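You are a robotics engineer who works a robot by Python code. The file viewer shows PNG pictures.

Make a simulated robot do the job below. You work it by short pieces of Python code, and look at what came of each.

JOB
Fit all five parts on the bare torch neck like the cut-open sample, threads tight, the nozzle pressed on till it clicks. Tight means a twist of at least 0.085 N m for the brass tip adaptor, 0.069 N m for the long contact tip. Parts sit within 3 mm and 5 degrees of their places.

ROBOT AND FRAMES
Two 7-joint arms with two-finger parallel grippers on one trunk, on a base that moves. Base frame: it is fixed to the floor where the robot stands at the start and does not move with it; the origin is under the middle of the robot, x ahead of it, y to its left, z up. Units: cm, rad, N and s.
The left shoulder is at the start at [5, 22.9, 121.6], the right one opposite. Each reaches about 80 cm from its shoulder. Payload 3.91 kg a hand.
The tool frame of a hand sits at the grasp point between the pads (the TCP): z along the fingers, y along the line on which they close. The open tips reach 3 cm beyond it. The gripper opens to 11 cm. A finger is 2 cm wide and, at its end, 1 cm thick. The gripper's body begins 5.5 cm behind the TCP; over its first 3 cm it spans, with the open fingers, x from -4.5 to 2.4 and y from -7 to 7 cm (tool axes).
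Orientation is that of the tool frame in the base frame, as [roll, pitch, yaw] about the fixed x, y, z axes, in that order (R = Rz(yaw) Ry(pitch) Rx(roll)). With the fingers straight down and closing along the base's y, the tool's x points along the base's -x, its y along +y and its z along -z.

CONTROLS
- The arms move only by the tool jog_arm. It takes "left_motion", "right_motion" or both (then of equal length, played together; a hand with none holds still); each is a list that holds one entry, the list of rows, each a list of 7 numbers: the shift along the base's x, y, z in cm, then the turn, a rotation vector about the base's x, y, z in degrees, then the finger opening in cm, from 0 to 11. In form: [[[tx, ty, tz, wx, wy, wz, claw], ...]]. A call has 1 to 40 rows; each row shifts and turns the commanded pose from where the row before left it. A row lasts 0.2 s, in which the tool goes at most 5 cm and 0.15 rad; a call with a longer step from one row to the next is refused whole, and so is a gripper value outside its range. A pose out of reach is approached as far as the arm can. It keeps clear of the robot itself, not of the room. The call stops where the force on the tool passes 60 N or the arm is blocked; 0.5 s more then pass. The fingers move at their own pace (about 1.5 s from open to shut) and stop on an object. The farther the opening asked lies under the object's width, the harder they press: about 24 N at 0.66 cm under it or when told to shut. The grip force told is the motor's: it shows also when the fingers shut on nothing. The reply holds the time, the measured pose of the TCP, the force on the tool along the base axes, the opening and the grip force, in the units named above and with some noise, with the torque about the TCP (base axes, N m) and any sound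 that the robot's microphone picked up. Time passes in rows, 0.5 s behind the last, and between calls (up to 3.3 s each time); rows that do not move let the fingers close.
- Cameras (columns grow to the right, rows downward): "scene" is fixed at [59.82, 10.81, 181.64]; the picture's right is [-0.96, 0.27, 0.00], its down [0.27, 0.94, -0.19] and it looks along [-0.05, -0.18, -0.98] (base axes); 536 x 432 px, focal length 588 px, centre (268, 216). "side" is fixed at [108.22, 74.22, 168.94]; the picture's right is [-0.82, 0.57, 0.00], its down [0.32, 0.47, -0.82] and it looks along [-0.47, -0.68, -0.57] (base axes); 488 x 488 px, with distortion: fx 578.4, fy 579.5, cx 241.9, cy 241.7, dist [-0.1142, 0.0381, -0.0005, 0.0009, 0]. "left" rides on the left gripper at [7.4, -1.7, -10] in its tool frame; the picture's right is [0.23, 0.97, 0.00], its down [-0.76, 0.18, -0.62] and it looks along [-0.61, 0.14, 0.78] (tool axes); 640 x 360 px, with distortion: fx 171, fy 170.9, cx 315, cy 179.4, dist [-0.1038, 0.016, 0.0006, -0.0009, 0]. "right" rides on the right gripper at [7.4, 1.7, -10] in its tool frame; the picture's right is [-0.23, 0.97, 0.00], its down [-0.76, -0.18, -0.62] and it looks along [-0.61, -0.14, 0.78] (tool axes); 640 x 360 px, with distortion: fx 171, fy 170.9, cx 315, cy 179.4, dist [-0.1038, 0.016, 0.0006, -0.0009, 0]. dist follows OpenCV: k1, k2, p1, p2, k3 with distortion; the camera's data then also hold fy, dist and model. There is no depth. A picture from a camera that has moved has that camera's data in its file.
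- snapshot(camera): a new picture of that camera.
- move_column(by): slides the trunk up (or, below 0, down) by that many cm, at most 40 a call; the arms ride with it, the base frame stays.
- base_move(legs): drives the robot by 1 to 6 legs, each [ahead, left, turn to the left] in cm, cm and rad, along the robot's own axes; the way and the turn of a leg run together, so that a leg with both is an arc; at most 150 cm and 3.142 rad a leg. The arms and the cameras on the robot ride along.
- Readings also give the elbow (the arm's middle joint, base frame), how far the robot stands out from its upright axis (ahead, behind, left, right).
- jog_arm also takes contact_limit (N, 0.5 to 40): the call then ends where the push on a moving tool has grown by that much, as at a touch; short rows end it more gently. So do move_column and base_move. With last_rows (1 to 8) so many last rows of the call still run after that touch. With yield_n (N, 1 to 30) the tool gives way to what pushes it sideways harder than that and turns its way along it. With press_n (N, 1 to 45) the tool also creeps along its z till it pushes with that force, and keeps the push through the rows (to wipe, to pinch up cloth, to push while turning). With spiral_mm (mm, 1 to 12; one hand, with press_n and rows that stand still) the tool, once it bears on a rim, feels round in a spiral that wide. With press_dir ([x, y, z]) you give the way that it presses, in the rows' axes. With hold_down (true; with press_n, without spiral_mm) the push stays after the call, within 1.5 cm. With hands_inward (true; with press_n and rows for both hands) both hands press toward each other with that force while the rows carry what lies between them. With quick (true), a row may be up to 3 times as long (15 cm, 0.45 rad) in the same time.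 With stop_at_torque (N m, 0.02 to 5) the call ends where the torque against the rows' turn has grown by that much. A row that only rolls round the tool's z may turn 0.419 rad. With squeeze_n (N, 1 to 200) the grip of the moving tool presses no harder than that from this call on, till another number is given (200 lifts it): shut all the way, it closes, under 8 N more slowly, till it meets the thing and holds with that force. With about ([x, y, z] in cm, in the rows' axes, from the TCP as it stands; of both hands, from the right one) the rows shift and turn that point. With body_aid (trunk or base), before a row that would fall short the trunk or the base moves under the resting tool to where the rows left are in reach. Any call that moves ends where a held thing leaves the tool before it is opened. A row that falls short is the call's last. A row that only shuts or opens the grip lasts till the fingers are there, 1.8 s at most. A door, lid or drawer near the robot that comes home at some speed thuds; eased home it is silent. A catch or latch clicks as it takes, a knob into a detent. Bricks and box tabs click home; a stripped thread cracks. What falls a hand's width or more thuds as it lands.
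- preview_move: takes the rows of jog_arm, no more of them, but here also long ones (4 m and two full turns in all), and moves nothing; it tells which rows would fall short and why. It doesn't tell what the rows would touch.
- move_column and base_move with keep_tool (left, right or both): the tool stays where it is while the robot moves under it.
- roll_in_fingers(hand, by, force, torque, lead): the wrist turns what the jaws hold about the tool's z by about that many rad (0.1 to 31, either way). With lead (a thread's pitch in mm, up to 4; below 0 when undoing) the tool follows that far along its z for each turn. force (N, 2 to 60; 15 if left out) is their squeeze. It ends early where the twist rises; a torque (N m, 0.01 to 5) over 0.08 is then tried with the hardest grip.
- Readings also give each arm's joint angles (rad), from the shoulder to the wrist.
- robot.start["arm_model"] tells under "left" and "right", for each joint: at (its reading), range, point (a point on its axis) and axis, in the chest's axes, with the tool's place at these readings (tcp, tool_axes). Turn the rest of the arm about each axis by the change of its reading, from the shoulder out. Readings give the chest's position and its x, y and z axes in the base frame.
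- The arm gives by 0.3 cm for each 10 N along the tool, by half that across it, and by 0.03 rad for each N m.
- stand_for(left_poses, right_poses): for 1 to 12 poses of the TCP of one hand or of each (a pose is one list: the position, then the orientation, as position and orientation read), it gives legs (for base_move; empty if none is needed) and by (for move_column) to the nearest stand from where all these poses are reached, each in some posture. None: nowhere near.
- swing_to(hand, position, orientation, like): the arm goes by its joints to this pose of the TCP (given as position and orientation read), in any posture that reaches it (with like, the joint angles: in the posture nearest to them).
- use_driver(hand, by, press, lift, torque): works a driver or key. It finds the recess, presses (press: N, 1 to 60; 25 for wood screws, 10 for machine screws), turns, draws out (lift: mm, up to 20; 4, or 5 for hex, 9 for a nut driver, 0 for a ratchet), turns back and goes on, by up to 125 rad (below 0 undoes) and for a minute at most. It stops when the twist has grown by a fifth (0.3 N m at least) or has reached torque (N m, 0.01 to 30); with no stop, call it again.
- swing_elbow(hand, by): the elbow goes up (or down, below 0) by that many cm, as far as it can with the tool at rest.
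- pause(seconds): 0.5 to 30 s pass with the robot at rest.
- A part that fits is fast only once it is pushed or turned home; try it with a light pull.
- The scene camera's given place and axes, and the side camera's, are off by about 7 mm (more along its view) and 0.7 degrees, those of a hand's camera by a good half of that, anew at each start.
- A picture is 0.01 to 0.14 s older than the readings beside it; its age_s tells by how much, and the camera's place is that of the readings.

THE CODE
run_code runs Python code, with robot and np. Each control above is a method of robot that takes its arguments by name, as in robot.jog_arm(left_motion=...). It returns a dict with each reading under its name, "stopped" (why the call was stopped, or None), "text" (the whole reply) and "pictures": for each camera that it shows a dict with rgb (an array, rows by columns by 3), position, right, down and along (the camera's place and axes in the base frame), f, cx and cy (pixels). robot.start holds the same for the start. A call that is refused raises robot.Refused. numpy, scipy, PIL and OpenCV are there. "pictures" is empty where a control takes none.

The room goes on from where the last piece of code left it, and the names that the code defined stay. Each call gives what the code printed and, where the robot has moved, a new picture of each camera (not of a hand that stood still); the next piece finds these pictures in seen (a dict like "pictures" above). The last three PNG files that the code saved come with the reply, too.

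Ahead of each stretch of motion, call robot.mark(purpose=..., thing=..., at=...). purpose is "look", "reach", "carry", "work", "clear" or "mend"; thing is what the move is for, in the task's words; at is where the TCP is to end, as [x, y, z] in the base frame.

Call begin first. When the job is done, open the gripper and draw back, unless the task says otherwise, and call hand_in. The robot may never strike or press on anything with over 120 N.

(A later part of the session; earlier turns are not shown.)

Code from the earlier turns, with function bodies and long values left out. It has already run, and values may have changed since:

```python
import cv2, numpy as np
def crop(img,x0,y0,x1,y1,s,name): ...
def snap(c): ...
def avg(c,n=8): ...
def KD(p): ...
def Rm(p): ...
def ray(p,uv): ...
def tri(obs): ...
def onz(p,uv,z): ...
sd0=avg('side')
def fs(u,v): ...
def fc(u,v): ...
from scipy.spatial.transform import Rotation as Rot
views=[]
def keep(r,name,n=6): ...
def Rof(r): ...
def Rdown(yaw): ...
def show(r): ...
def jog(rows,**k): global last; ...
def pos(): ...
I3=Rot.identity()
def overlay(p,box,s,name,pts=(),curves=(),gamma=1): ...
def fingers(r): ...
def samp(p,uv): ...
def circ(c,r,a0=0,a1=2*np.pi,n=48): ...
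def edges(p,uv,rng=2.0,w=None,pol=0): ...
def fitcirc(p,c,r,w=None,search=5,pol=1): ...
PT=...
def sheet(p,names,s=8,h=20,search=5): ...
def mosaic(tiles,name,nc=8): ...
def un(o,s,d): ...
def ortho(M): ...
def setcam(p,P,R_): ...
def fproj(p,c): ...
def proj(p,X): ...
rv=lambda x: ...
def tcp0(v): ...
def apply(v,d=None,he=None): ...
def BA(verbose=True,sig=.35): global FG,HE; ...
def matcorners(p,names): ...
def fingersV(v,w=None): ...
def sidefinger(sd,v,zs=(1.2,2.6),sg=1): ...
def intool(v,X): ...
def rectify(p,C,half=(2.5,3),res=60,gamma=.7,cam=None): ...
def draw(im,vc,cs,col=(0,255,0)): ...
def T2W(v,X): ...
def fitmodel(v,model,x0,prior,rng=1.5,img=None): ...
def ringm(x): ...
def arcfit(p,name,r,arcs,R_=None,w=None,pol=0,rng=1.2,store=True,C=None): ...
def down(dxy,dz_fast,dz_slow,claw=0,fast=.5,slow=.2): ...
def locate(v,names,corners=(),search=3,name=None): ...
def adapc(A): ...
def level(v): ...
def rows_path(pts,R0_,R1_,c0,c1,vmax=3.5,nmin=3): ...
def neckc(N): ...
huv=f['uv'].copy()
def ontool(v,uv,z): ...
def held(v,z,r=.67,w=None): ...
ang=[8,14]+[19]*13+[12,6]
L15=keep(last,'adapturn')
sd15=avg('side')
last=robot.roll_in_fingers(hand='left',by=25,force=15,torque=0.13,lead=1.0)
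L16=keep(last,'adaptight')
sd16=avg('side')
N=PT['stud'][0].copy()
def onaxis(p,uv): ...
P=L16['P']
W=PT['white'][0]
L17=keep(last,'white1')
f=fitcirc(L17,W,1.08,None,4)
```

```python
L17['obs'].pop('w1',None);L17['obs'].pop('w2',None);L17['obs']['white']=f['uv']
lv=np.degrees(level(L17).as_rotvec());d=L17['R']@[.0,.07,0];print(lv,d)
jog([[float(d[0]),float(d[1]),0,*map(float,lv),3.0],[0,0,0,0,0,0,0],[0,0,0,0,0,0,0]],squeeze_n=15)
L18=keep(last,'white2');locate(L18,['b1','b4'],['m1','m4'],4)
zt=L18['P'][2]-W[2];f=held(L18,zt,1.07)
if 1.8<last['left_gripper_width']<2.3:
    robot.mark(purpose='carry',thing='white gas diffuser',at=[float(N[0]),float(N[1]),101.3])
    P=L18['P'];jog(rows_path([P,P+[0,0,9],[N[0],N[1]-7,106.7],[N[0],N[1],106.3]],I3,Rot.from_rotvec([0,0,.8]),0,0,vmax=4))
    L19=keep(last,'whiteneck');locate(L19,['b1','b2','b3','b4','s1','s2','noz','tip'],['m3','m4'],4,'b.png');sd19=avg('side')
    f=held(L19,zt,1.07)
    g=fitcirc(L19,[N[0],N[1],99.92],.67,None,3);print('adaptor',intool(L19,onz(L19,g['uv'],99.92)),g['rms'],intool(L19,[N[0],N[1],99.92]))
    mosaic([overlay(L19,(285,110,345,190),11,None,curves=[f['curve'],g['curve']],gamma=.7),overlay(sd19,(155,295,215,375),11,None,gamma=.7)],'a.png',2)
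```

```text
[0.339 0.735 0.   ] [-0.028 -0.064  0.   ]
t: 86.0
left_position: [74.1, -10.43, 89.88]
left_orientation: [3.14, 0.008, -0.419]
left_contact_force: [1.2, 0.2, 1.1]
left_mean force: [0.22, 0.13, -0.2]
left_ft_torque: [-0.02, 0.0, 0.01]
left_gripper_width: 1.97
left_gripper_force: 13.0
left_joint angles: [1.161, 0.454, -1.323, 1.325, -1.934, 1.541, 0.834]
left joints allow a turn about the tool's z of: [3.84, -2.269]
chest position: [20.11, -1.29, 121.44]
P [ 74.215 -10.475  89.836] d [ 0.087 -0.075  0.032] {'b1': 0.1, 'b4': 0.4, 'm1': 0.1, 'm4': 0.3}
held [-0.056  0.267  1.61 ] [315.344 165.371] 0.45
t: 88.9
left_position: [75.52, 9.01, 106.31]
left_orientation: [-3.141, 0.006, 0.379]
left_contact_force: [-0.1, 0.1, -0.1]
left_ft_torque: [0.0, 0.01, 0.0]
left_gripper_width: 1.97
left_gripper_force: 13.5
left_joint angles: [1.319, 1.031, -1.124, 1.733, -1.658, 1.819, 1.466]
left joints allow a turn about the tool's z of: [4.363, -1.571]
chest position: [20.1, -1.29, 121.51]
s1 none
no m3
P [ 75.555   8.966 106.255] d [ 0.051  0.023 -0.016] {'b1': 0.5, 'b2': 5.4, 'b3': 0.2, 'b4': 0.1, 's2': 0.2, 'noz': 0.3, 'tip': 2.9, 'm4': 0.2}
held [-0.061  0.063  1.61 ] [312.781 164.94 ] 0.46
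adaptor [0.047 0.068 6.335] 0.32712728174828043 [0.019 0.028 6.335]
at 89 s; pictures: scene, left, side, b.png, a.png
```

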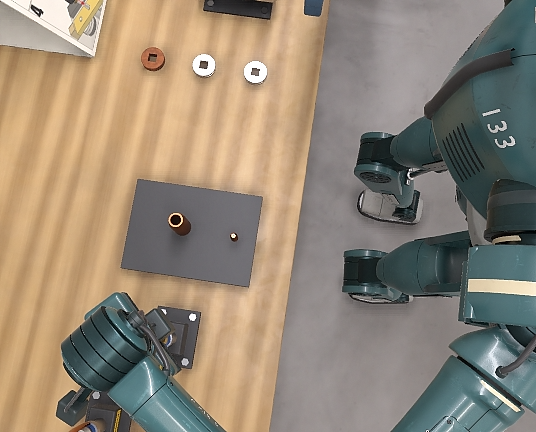

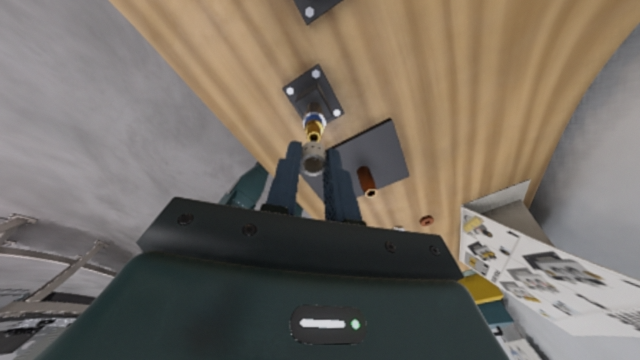

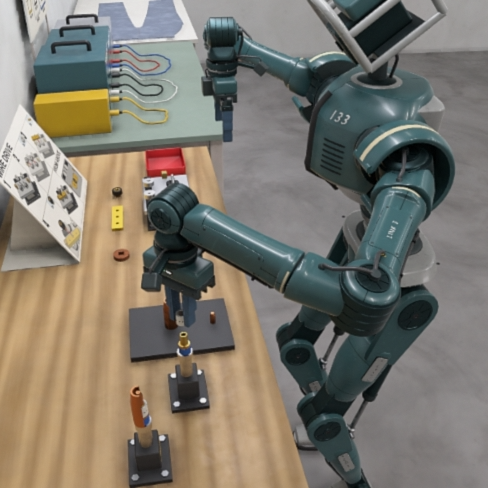

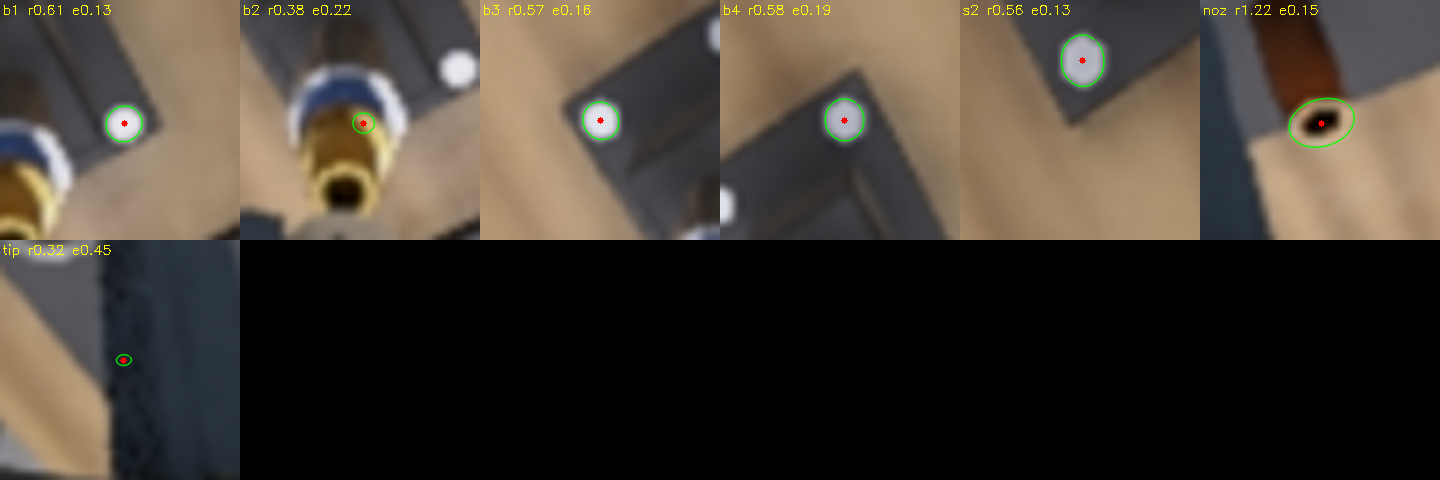

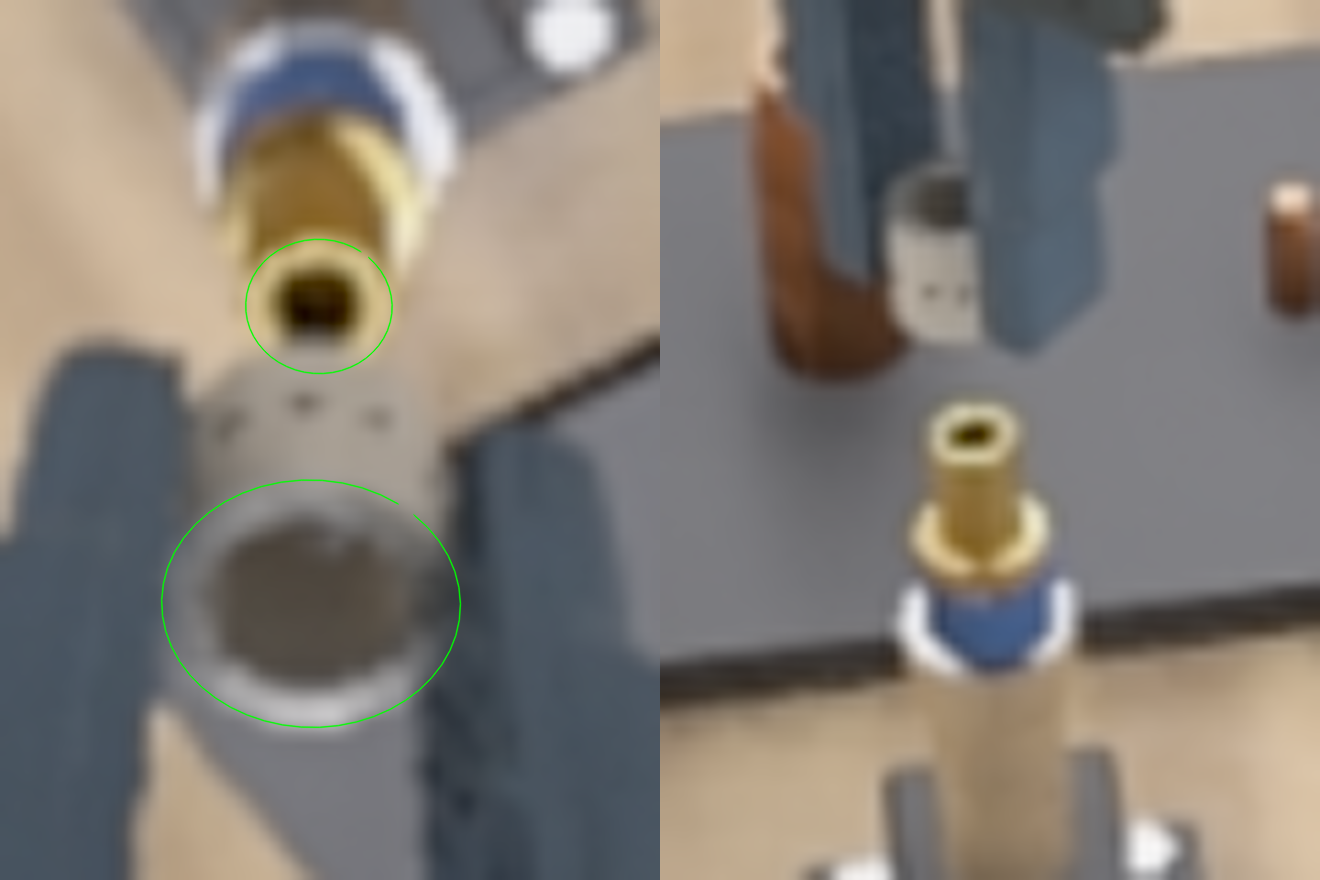

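```python
for v in(L17,L18,L19):
    f=fitcirc(v,T2W(v,[0,0,zt]),.73,None,2,pol=-1);print(ontool(v,f['uv'],zt),f['r'],f['rms'])
BA(False,sig=.2);N=PT['stud'][0].copy();W=PT['white'][0];zt=L18['P'][2]-W[2]
ZA=PT['core'][0][2]+(PT['adap'][0][2]-PT['m1'][0][2]);print('ZA',ZA,zt)
uv=arcfit(L19,'a',.68,[(-120,120)],pol=1,store=False,C=[N[0],N[1],ZA])
print('adaptor',intool(L19,onz(L19,uv,ZA)),intool(L19,[N[0],N[1],ZA]),'diffuser',ontool(L19,f['uv'],zt),'at grasp',intool(L18,W),intool(L18,W-[0,0,2.07]),L19['P'])
```

```text
[0.02  0.076 1.61 ] 0.7019253327445251 0.32651152162087027
[-0.028  0.019  1.61 ] 0.6949071829776493 0.452514673907004
[-0.05   0.064  1.61 ] 0.7391167845747706 0.3080389684833552
HE [-0.051  0.275  0.51 ] [ 0.311  0.071 -0.176] sd [0.025 0.018 0.057] [0.051 0.058 0.067] FG [0.953 3.005 0.034] cost 90.97988437248522 525
white [ 74.151 -10.47   88.224] [0.026 0.027 0.061]
noz [69.867 -7.672 93.153] [0.022 0.022 0.058]
blue [63.187 -8.276 87.625] [0.028 0.026 0.067]
tip [62.222 -3.626 88.854] [0.021 0.021 0.058]
adap [65.794 -0.534 88.829] [0.02 0.02 0.06]
stud [75.56   8.94  98.245] [0.026 0.025 0.084]
m1 [ 74.999 -17.668  86.197] [0.034 0.036 0.062]
collar [75.562  8.938 95.878] [0.026 0.025 0.07 ]
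core [75.561  8.945 97.264] [0.026 0.026 0.072]
ZA 99.89517305175168 1.6128495533664449
a whiteneck off [ 0.555 -0.143] dr -0.27 rms 0.26 27
adaptor [0.062 0.064 6.36 ] [0.035 0.013 6.36 ] diffuser [-0.052  0.065  1.613] at grasp [-0.015  0.01   1.613] [-0.002  0.009  3.683] [ 75.548   8.944 106.255]
at 89 s; pictures: none, as the robot has not moved
```

```python
d=L19['R']@np.array([.065,.015,0])
jog(down(d,2.3,2.8,slow=.2),contact_limit=4)
L20=keep(last,'whiteon');locate(L20,['b1','b3','b4','s2','noz'],['m4'],3);sd20=avg('side')
mosaic([overlay(L20,(285,110,345,190),11,None,gamma=.7),overlay(sd20,(155,305,215,385),11,None,gamma=.7)],'a.png',2)
```

```text
t: 93.1
left_position: [75.61, 9.07, 101.36]
left_orientation: [-3.141, 0.006, 0.379]
left_contact_force: [-0.2, -0.1, 3.0]
left_ft_torque: [-0.01, 0.02, 0.0]
left_gripper_width: 1.97
left_gripper_force: 13.2
left_joint angles: [1.223, 1.04, -1.159, 1.738, -1.719, 1.707, 1.456]
left joints allow a turn about the tool's z of: [4.363, -1.571]
chest position: [20.09, -1.29, 121.52]
P [ 75.548   8.939 101.226] d [-0.07  -0.069 -0.022] {'b1': 0.4, 'b3': 0.2, 'b4': 0.2, 's2': 0.2, 'noz': 0.2, 'm4': 0.2}
at 93 s; pictures: scene, left, side, a.png
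```

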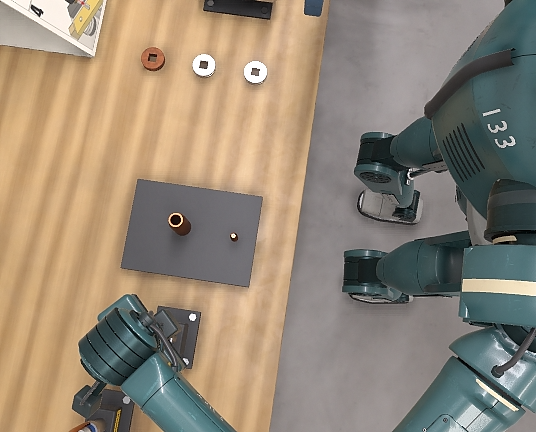

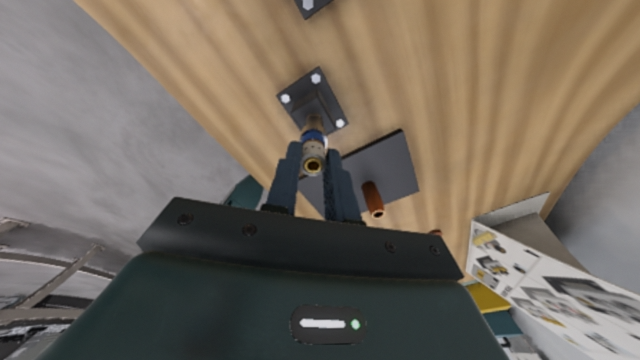

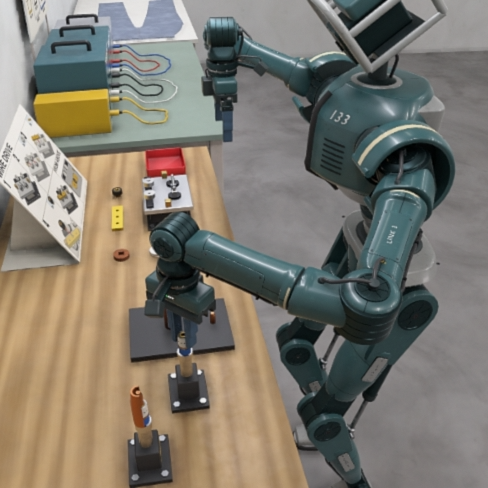

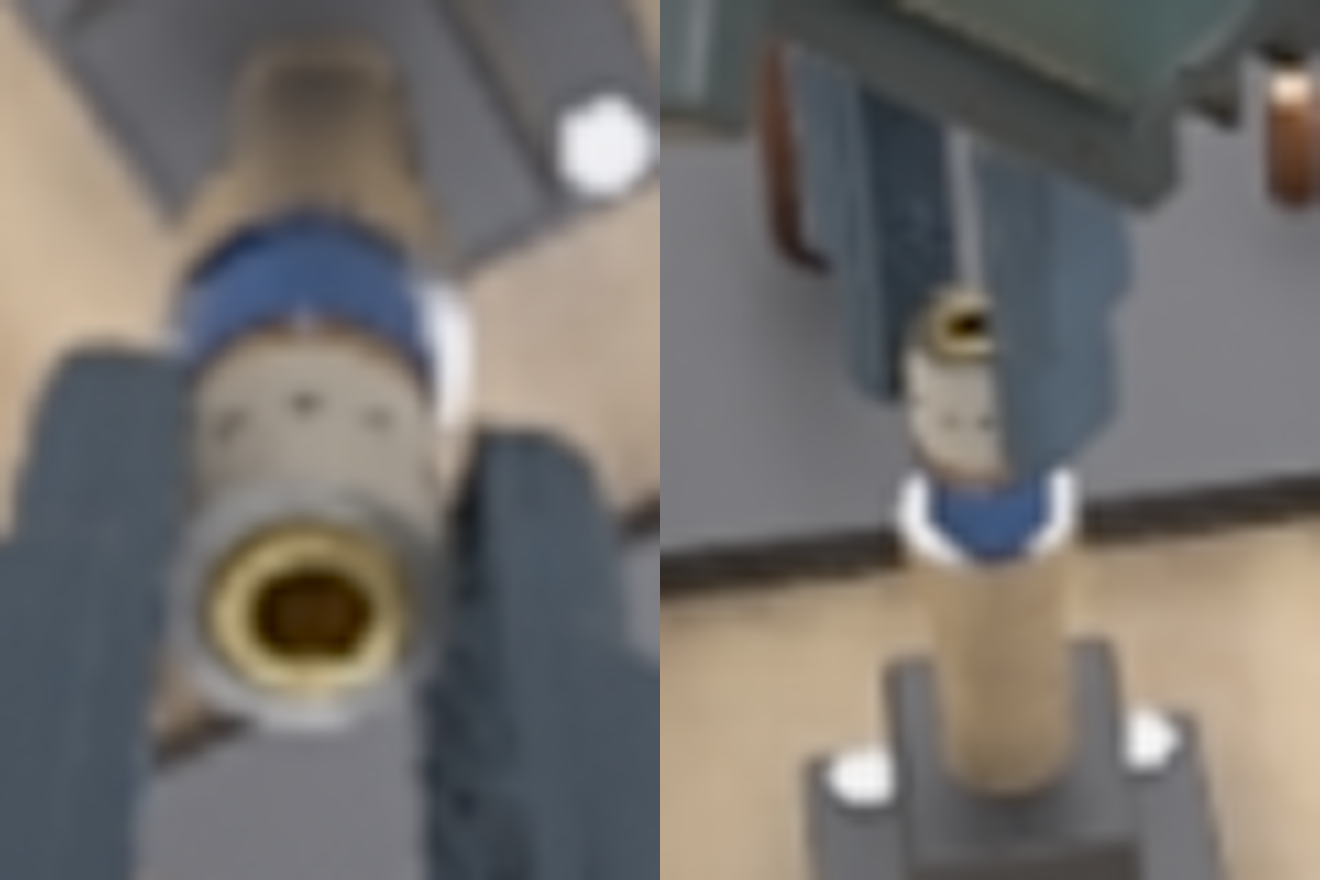

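```python
P=L20['P'];T=PT['tip'][0].copy()
robot.mark(purpose='clear',thing='white gas diffuser',at=[float(x) for x in P])
jog([[0,0,0,0,0,0,3.1]],squeeze_n=200)
robot.mark(purpose='reach',thing='long contact tip',at=[float(T[0]),float(T[1]),89.75])
jog(rows_path([P,P+[0,0,4.6],[T[0]+3,T[1]+3,103],[T[0],T[1],97],[T[0],T[1],89.83]],I3,Rot.from_rotvec([0,0,.768])*level(L20),0,3.1,vmax=4.2))
L21=keep(last,'tip1');locate(L21,['b1','b2','w2','w1','noz','tip'],['m1','m3','m4'],4,'b.png');sd21=avg('side')
f=fitcirc(L21,T,.33,None,4);print(intool(L21,T),intool(L21,onz(L21,f['uv'],T[2])),f['r'],f['rms'],last['left_elbow'])
mosaic([overlay(L21,(285,110,345,190),11,None,curves=[f['curve']],gamma=.7),overlay(sd21,(165,305,225,385),11,None,gamma=.7)],'a.png',2)
```

```text
t: 93.7
left_position: [75.5, 8.99, 101.06]
left_orientation: [-3.141, 0.006, 0.379]
left_contact_force: [-0.3, 0.1, -0.2]
left_mean force: [-0.02, 0.08, 1.4]
left_ft_torque: [-0.02, -0.02, 0.02]
left_gripper_width: 3.08
left_gripper_force: 0.0
left_joint angles: [1.222, 1.042, -1.159, 1.74, -1.719, 1.703, 1.456]
left joints allow a turn about the tool's z of: [4.363, -1.571]
chest position: [20.11, -1.29, 121.51]
t: 96.5
left_position: [62.12, -3.51, 89.78]
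left_orientation: [3.137, -0.002, 1.148]
left_contact_force: [-0.5, 0.2, 0.3]
left_ft_torque: [0.0, 0.03, -0.05]
left_gripper_width: 3.08
left_gripper_force: 0.1
left_joint angles: [1.007, 0.73, -1.326, 1.96, -2.012, 1.592, 2.745]
left joints allow a turn about the tool's z of: [5.76, -0.524]
chest position: [20.1, -1.29, 121.49]
b2 none
w2 none
w1 none
P [62.136 -3.538 89.67 ] d [-0.007  0.037 -0.063] {'b1': 1.0, 'noz': 0.5, 'tip': 1.4, 'm1': 0.4, 'm3': 0.3, 'm4': 0.4}
[-0.048  0.109  0.816] [-0.007  0.006  0.816] 0.31927816915233237 0.29642212487847047 [61.17, 26.49, 108.81]
at 97 s; pictures: scene, left, side, b.png, a.png
```

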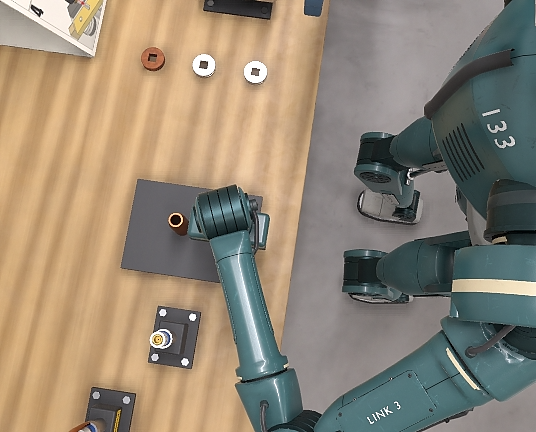

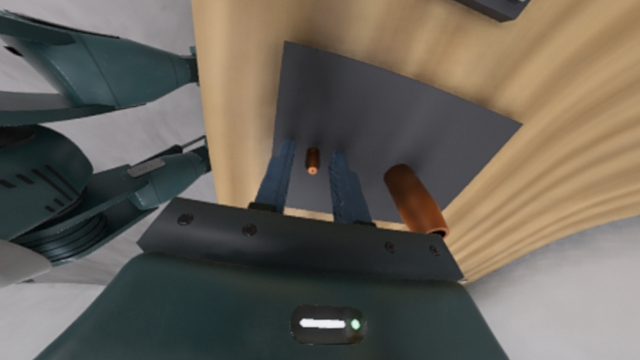

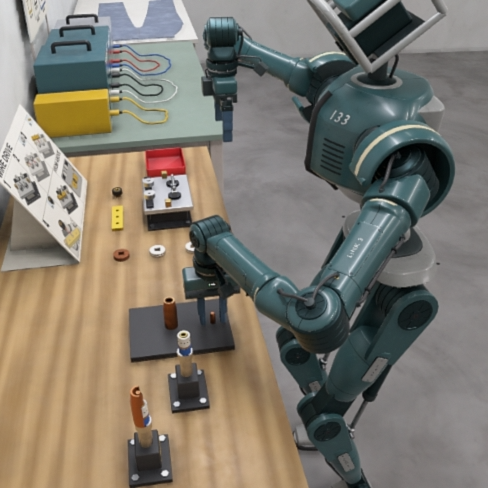

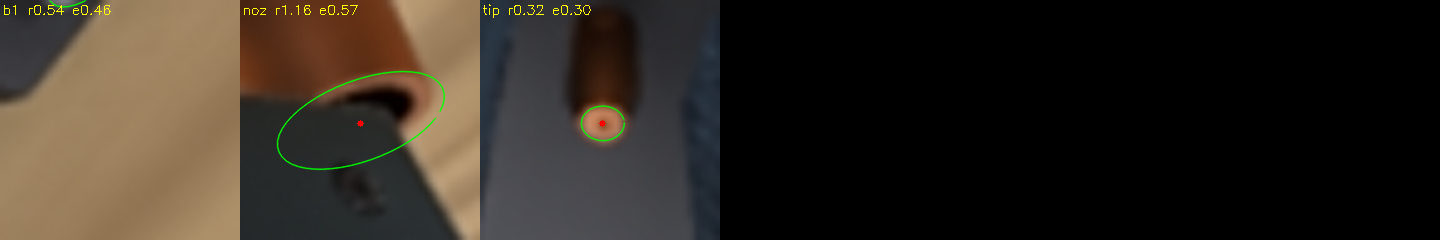

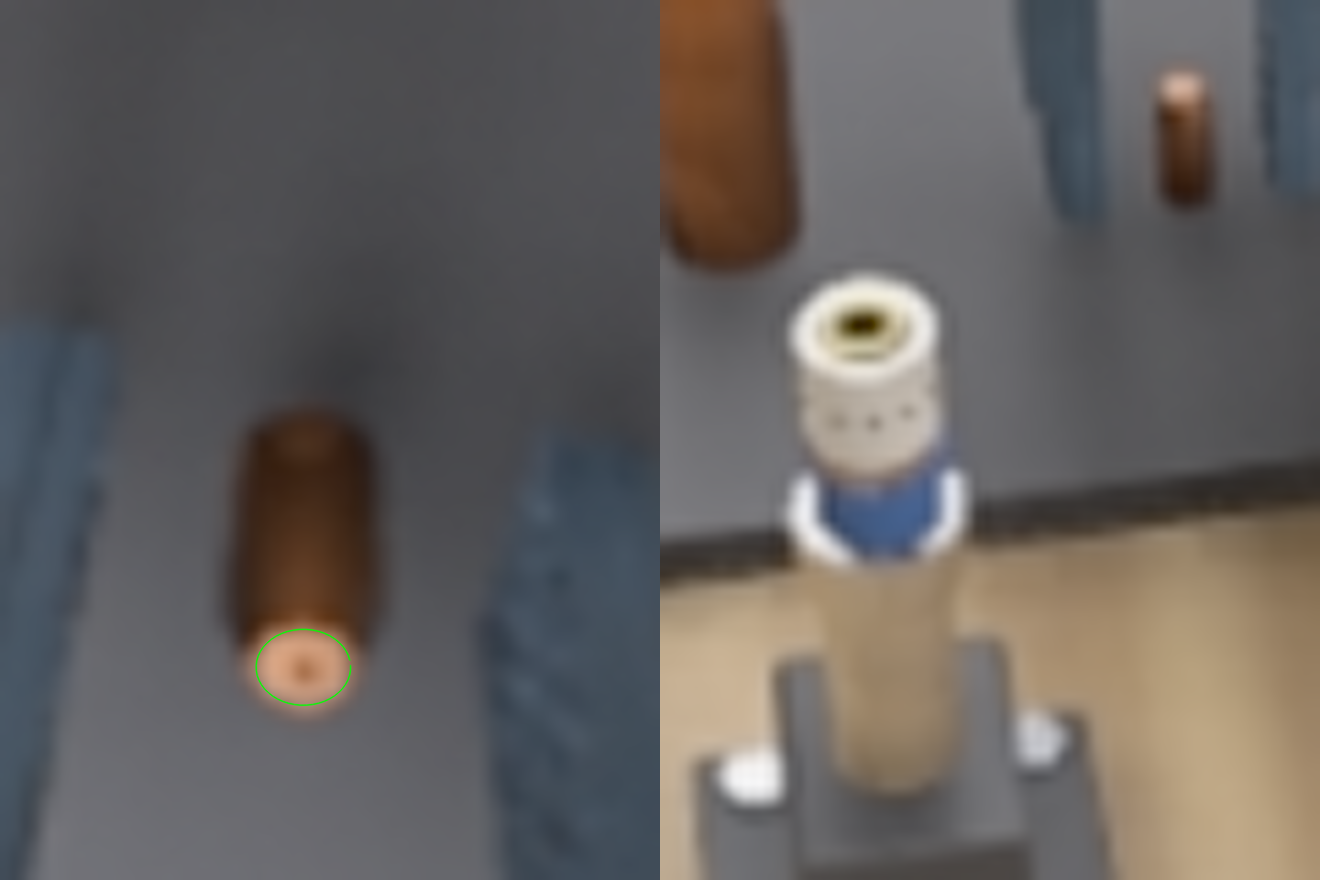

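```python
L21['obs']={};locate(L21,['tip'],['m3','m4'],4);locate(L21,['tip'],['m3','m4'],2)
f=fitcirc(L21,T,.33,None,4);print(intool(L21,T),intool(L21,onz(L21,f['uv'],T[2])),intool(L21,T-[0,0,2.65]))
sd21.update({k:sd0[k] for k in('position','right','down','along')});g=fitcirc(sd21,T,.33,None,2);print(g['uv']-sd0['obs']['tip'])
overlay(L21,(295,135,335,185),18,'a.png',curves=[proj(L21,circ(T-[0,0,dz],r_)) for dz,r_ in[(0,.34),(.6,.54),(2.65,.54)]],gamma=.6);
```

```text
P [62.188 -3.555 89.727] d [ 0.044  0.02  -0.006] {'tip': 0.6, 'm3': 0.2, 'm4': 0.2}
P [62.158 -3.538 89.705] d [ 0.014  0.037 -0.028] {'tip': 0.7, 'm3': 0.3, 'm4': 0.2}
[-0.057  0.091  0.851] [-0.032  0.012  0.851] [-0.064  0.08   3.501]
[0.015 0.01 ]
at 97 s; pictures: a.png
```

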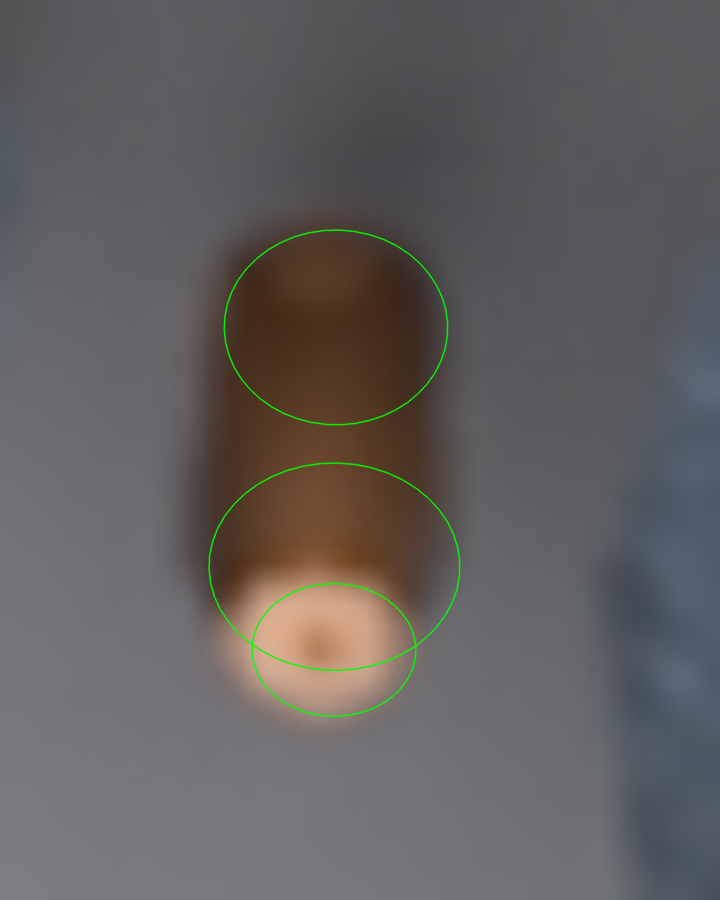

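```python
views.pop()
jog([[0,0,0,0,0,0,0]]*2)
L22=keep(last,'tip2');apply(L22);views.pop();zt=.87;f=held(L22,zt,.33)
robot.mark(purpose='carry',thing='long contact tip',at=[float(N[0]),float(N[1]),103.7])
P=L21['P']
if .8<last['left_gripper_width']<1.2:
    jog([[0,0,z,0,0,0,0] for z in(.15,.3,.45,.6)]+rows_path([P+[0,0,1.5],P+[0,0,8],[N[0]-4,N[1]-4,106.8],[N[0],N[1],106.3]],I3,I3,0,0,vmax=4))
    L23=keep(last,'tipneck');locate(L23,['b2','b3','b4','s1','s2'],['m3','m4'],4,'b.png');sd23=avg('side')
    f=held(L23,zt,.33)
    g=fitcirc(L23,[N[0],N[1],ZA],.67,None,3);print('adaptor',intool(L23,onz(L23,g['uv'],ZA)),g['rms'],intool(L23,[N[0],N[1],ZA]))
    mosaic([overlay(L23,(285,110,345,190),11,None,curves=[f['curve'],g['curve']],gamma=.7),overlay(sd23,(155,295,215,375),11,None,gamma=.7)],'a.png',2)
```

```text
t: 97.5
left_position: [62.12, -3.5, 89.78]
left_orientation: [3.137, -0.004, 1.148]
left_contact_force: [-0.3, 0.1, -0.5]
left_mean force: [0.14, -0.09, 0.12]
left_ft_torque: [0.02, 0.0, -0.02]
left_gripper_width: 1.05
left_gripper_force: 24.1
left_joint angles: [1.007, 0.73, -1.326, 1.96, -2.012, 1.592, 2.745]
left joints allow a turn about the tool's z of: [5.76, -0.524]
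chest position: [20.11, -1.29, 121.49]
held [-0.061  0.008  0.87 ] [311.955 170.365] 0.31
t: 101.0
left_position: [75.53, 8.87, 106.37]
left_orientation: [-3.139, 0.001, 1.148]
left_contact_force: [-0.5, 0.3, -0.4]
left_ft_torque: [0.01, 0.03, 0.0]
left_gripper_width: 1.05
left_gripper_force: 24.1
left_joint angles: [1.353, 1.035, -1.166, 1.733, -1.646, 1.803, 2.239]
left joints allow a turn about the tool's z of: [5.236, -0.698]
chest position: [20.08, -1.29, 121.62]
P [ 75.608   8.857 106.308] d [-0.019  0.024  0.039] {'b2': 0.3, 'b3': 0.2, 'b4': 0.0, 's1': 0.1, 's2': 0.1, 'm3': 0.1, 'm4': 0.2}
held [-0.05  0.01  0.87] [312.022 170.254] 0.26
adaptor [-0.316 -0.265  6.414] 0.6484940355534299 [ 0.057 -0.068  6.413]
at 101 s; pictures: scene, left, side, b.png, a.png
```

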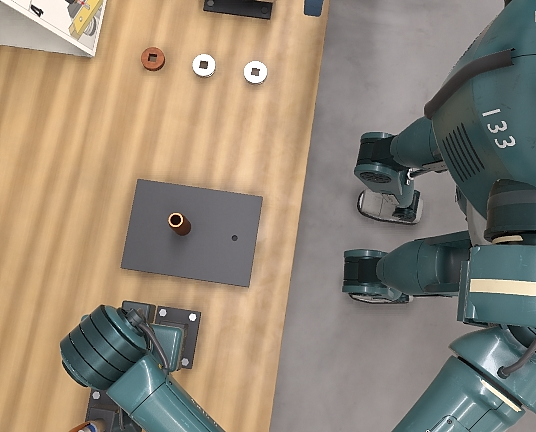

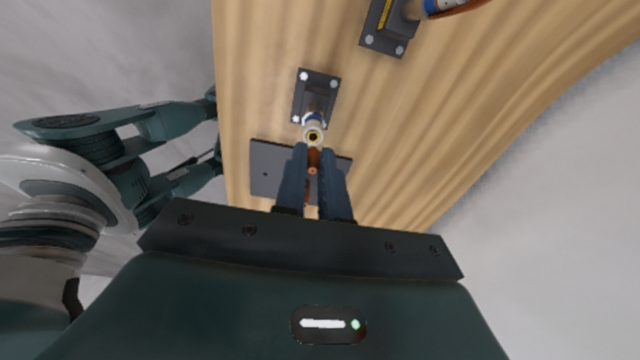

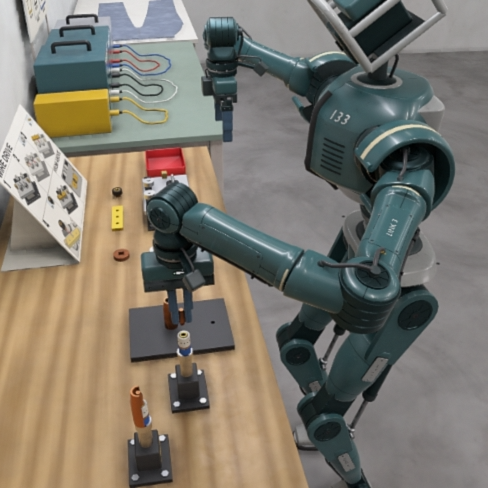

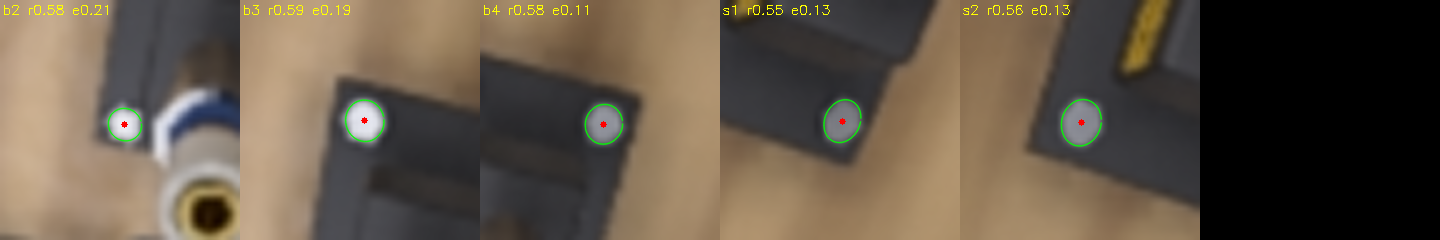

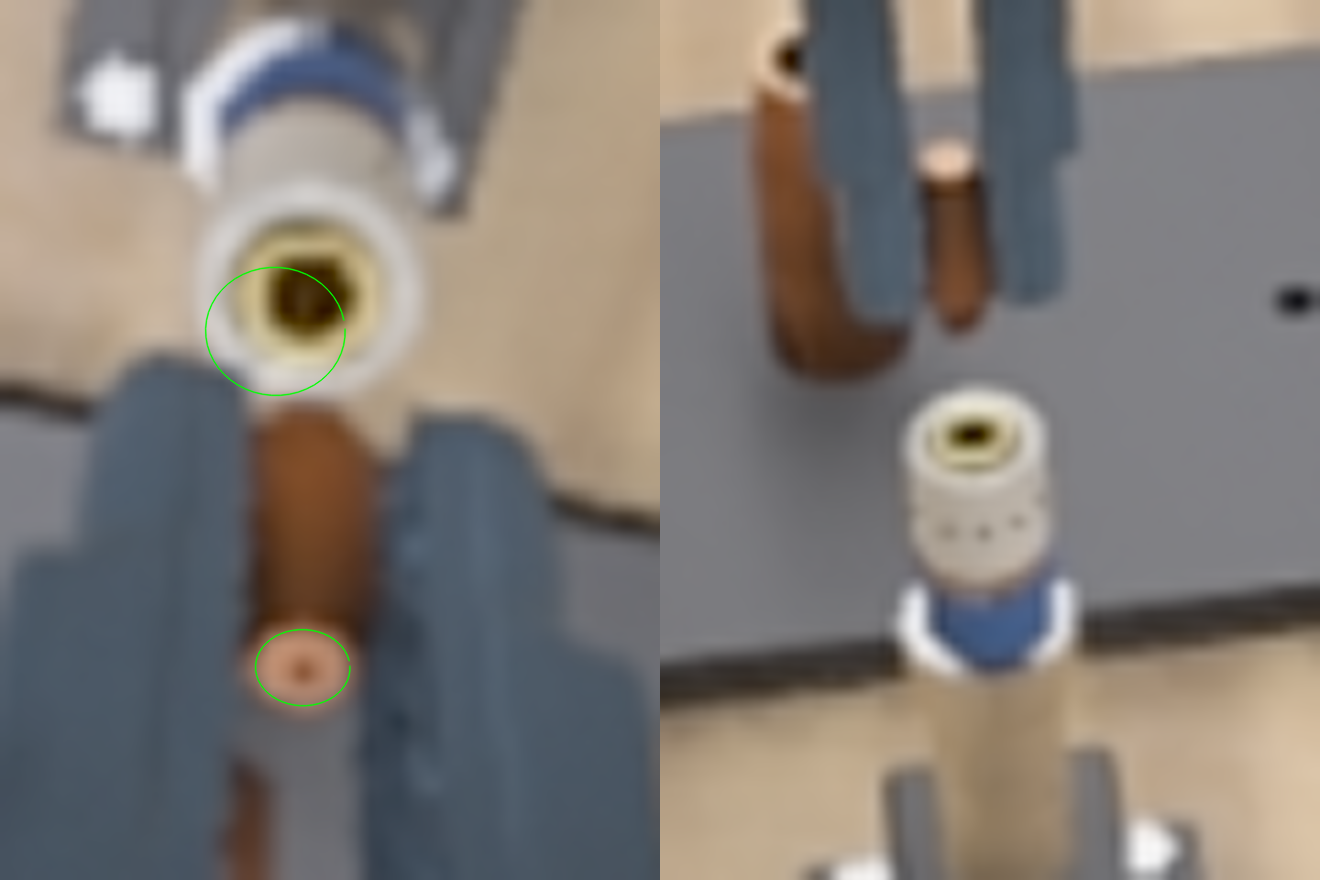

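```python
g=fitcirc(L23,[N[0],N[1],ZA],.4,None,2,pol=-1);print('bore',intool(L23,onz(L23,g['uv'],ZA)),g['rms'],g['r'],intool(L23,[N[0],N[1],ZA]))
sd23.update({k:sd0[k] for k in('position','right','down','along')});h=fitcirc(sd23,T2W(L23,[0,0,.87]),.33,None,2);X,e=tri([(L23,f['uv']),(sd23,h['uv'])]);print(intool(L23,X),e)
cs=[T2W(L23,circ([-.05,0,.87+dz],r_)) for dz,r_ in[(0,.34),(2.65,.54),(3.5,.33)]]
mosaic([overlay(L23,(295,120,335,180),15,None,curves=[proj(L23,c) for c in cs]+[g['curve']],gamma=.6),overlay(sd23,(163,295,203,355),15,None,curves=[proj(sd23,c) for c in cs],gamma=.6)],'a.png',2)
```

```text
bore [ 0.101 -0.033  6.413] 0.23766513822282156 0.41706970879378624 [ 0.057 -0.068  6.413]
[-0.043 -0.015  0.887] [np.float64(0.03025331541234043), np.float64(0.030253315412351843)]
at 101 s; pictures: a.png
```

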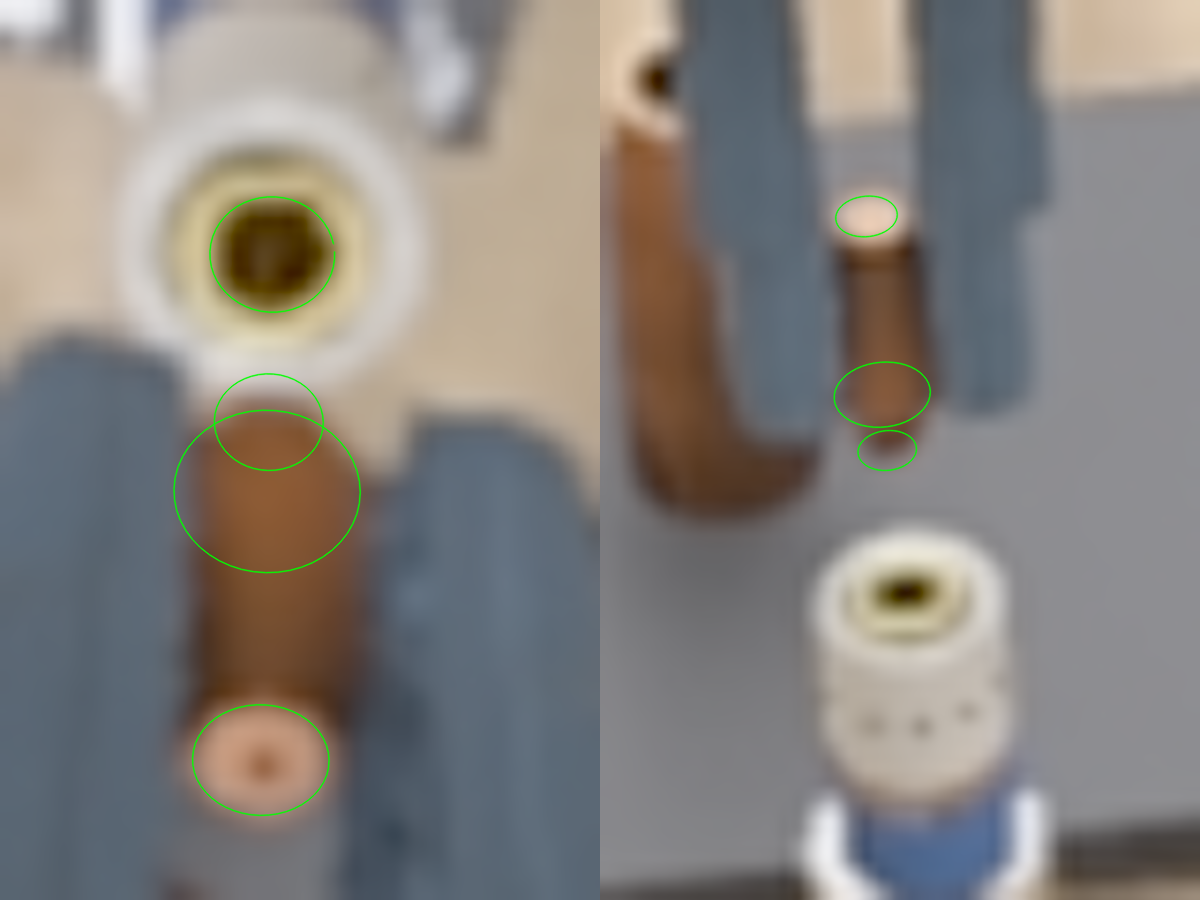

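```python
d=L23['R']@np.array([.12,-.05,0])
jog(down(d,1.8,.92,slow=.12,fast=.45),contact_limit=3)
L24=keep(last,'tipon');locate(L24,['b2','b3','b4','s2','s1'],['m3','m4'],3);sd24=avg('side')
f=held(L24,zt,.33);print('bore',intool(L24,[N[0],N[1],ZA]))
mosaic([overlay(L24,(285,115,345,195),11,None,curves=[f['curve']],gamma=.7),overlay(sd24,(155,295,215,375),11,None,gamma=.7)],'a.png',2)
```

```text
t: 104.0
left_position: [75.56, 9.06, 103.68]
left_orientation: [-3.139, -0.001, 1.148]
left_contact_force: [-1.0, 0.2, -0.2]
left_ft_torque: [-0.01, -0.03, -0.02]
left_gripper_width: 1.05
left_gripper_force: 24.1
left_joint angles: [1.302, 1.044, -1.183, 1.74, -1.679, 1.745, 2.232]
left joints allow a turn about the tool's z of: [5.236, -0.698]
chest position: [20.08, -1.29, 121.62]
stopped in row 12 (left hand): the force on the tool changed by as much as was asked; the commanded pose now lies on the row's line, as far along as the tool got
P [ 75.62    8.96  103.682] d [ 0.029 -0.071  0.02 ] {'b2': 0.3, 'b3': 0.2, 'b4': 0.0, 's2': 0.1, 's1': 0.1, 'm3': 0.1, 'm4': 0.2}
held [-0.048  0.008  0.87 ] [312.    170.236] 0.26
bore [-0.048 -0.041  3.787]
at 104 s; pictures: scene, left, side, a.png
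```

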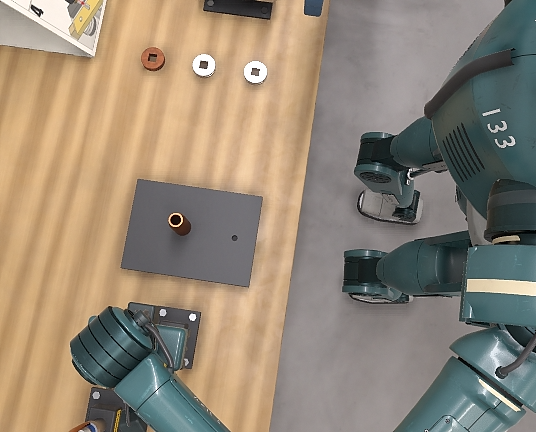

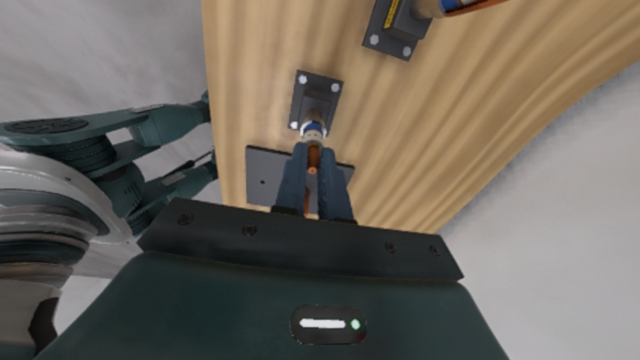

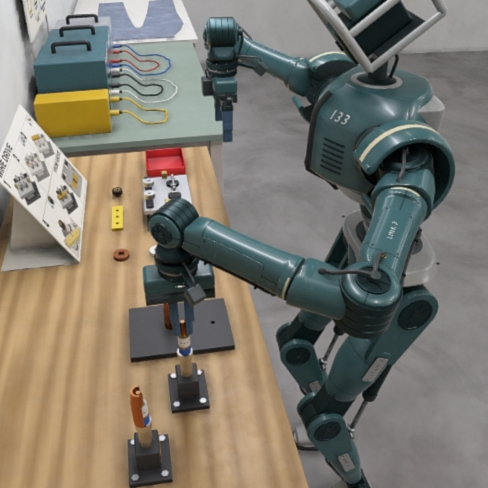

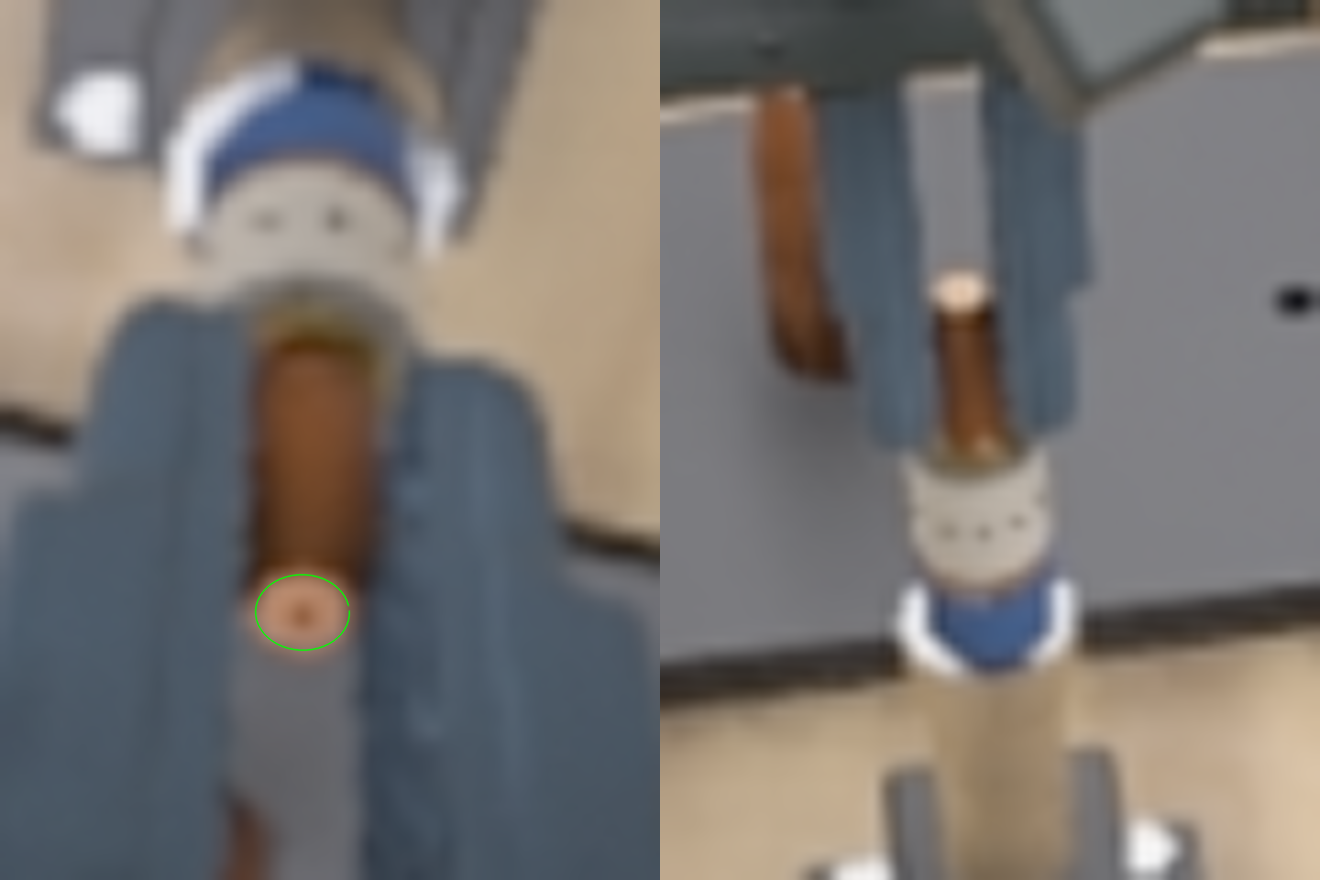

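```python
robot.mark(purpose='work',thing='long contact tip',at=[75.57,8.95,103.4])
rows=[[0,0,0,0,0,-a,0] for a in ang];rows[0][0]=-.04;rows[0][1]=-.01
jog(rows,press_n=4,stop_at_torque=0.07)
L25=keep(last,'tipturn');locate(L25,['b1','b2','b3','s2','s3','noz'],['m4'],3);sd25=avg('side')
f=held(L25,zt,.33);print('bore',intool(L25,[N[0],N[1],ZA]))
mosaic([overlay(L25,(285,115,345,195),11,None,curves=[f['curve']],gamma=.7),overlay(sd25,(155,295,215,375),11,None,gamma=.7)],'a.png',2)
```

```text
t: 108.0
left_position: [75.47, 9.02, 103.61]
left_orientation: [3.141, 0.001, 2.418]
left_contact_force: [-0.4, 0.3, 4.2]
left_ft_torque: [0.05, 0.06, -0.02]
left_gripper_width: 1.05
left_gripper_force: 24.2
left_joint angles: [1.323, 1.051, -1.216, 1.744, -1.669, 1.726, -2.779]
left joints allow a turn about the tool's z of: [0.175, -5.76]
chest position: [20.05, -1.29, 121.62]
P [ 75.559   8.968 103.58 ] d [ 0.028 -0.067  0.005] {'b1': 0.3, 'b2': 0.1, 'b3': 0.0, 's2': 0.1, 's3': 0.2, 'noz': 0.1, 'm4': 0.3}
held [ 0.332 -0.053  0.87 ] [312.286 165.984] 0.5
bore [-0.019 -0.022  3.685]
at 108 s; pictures: scene, left, side, a.png
```

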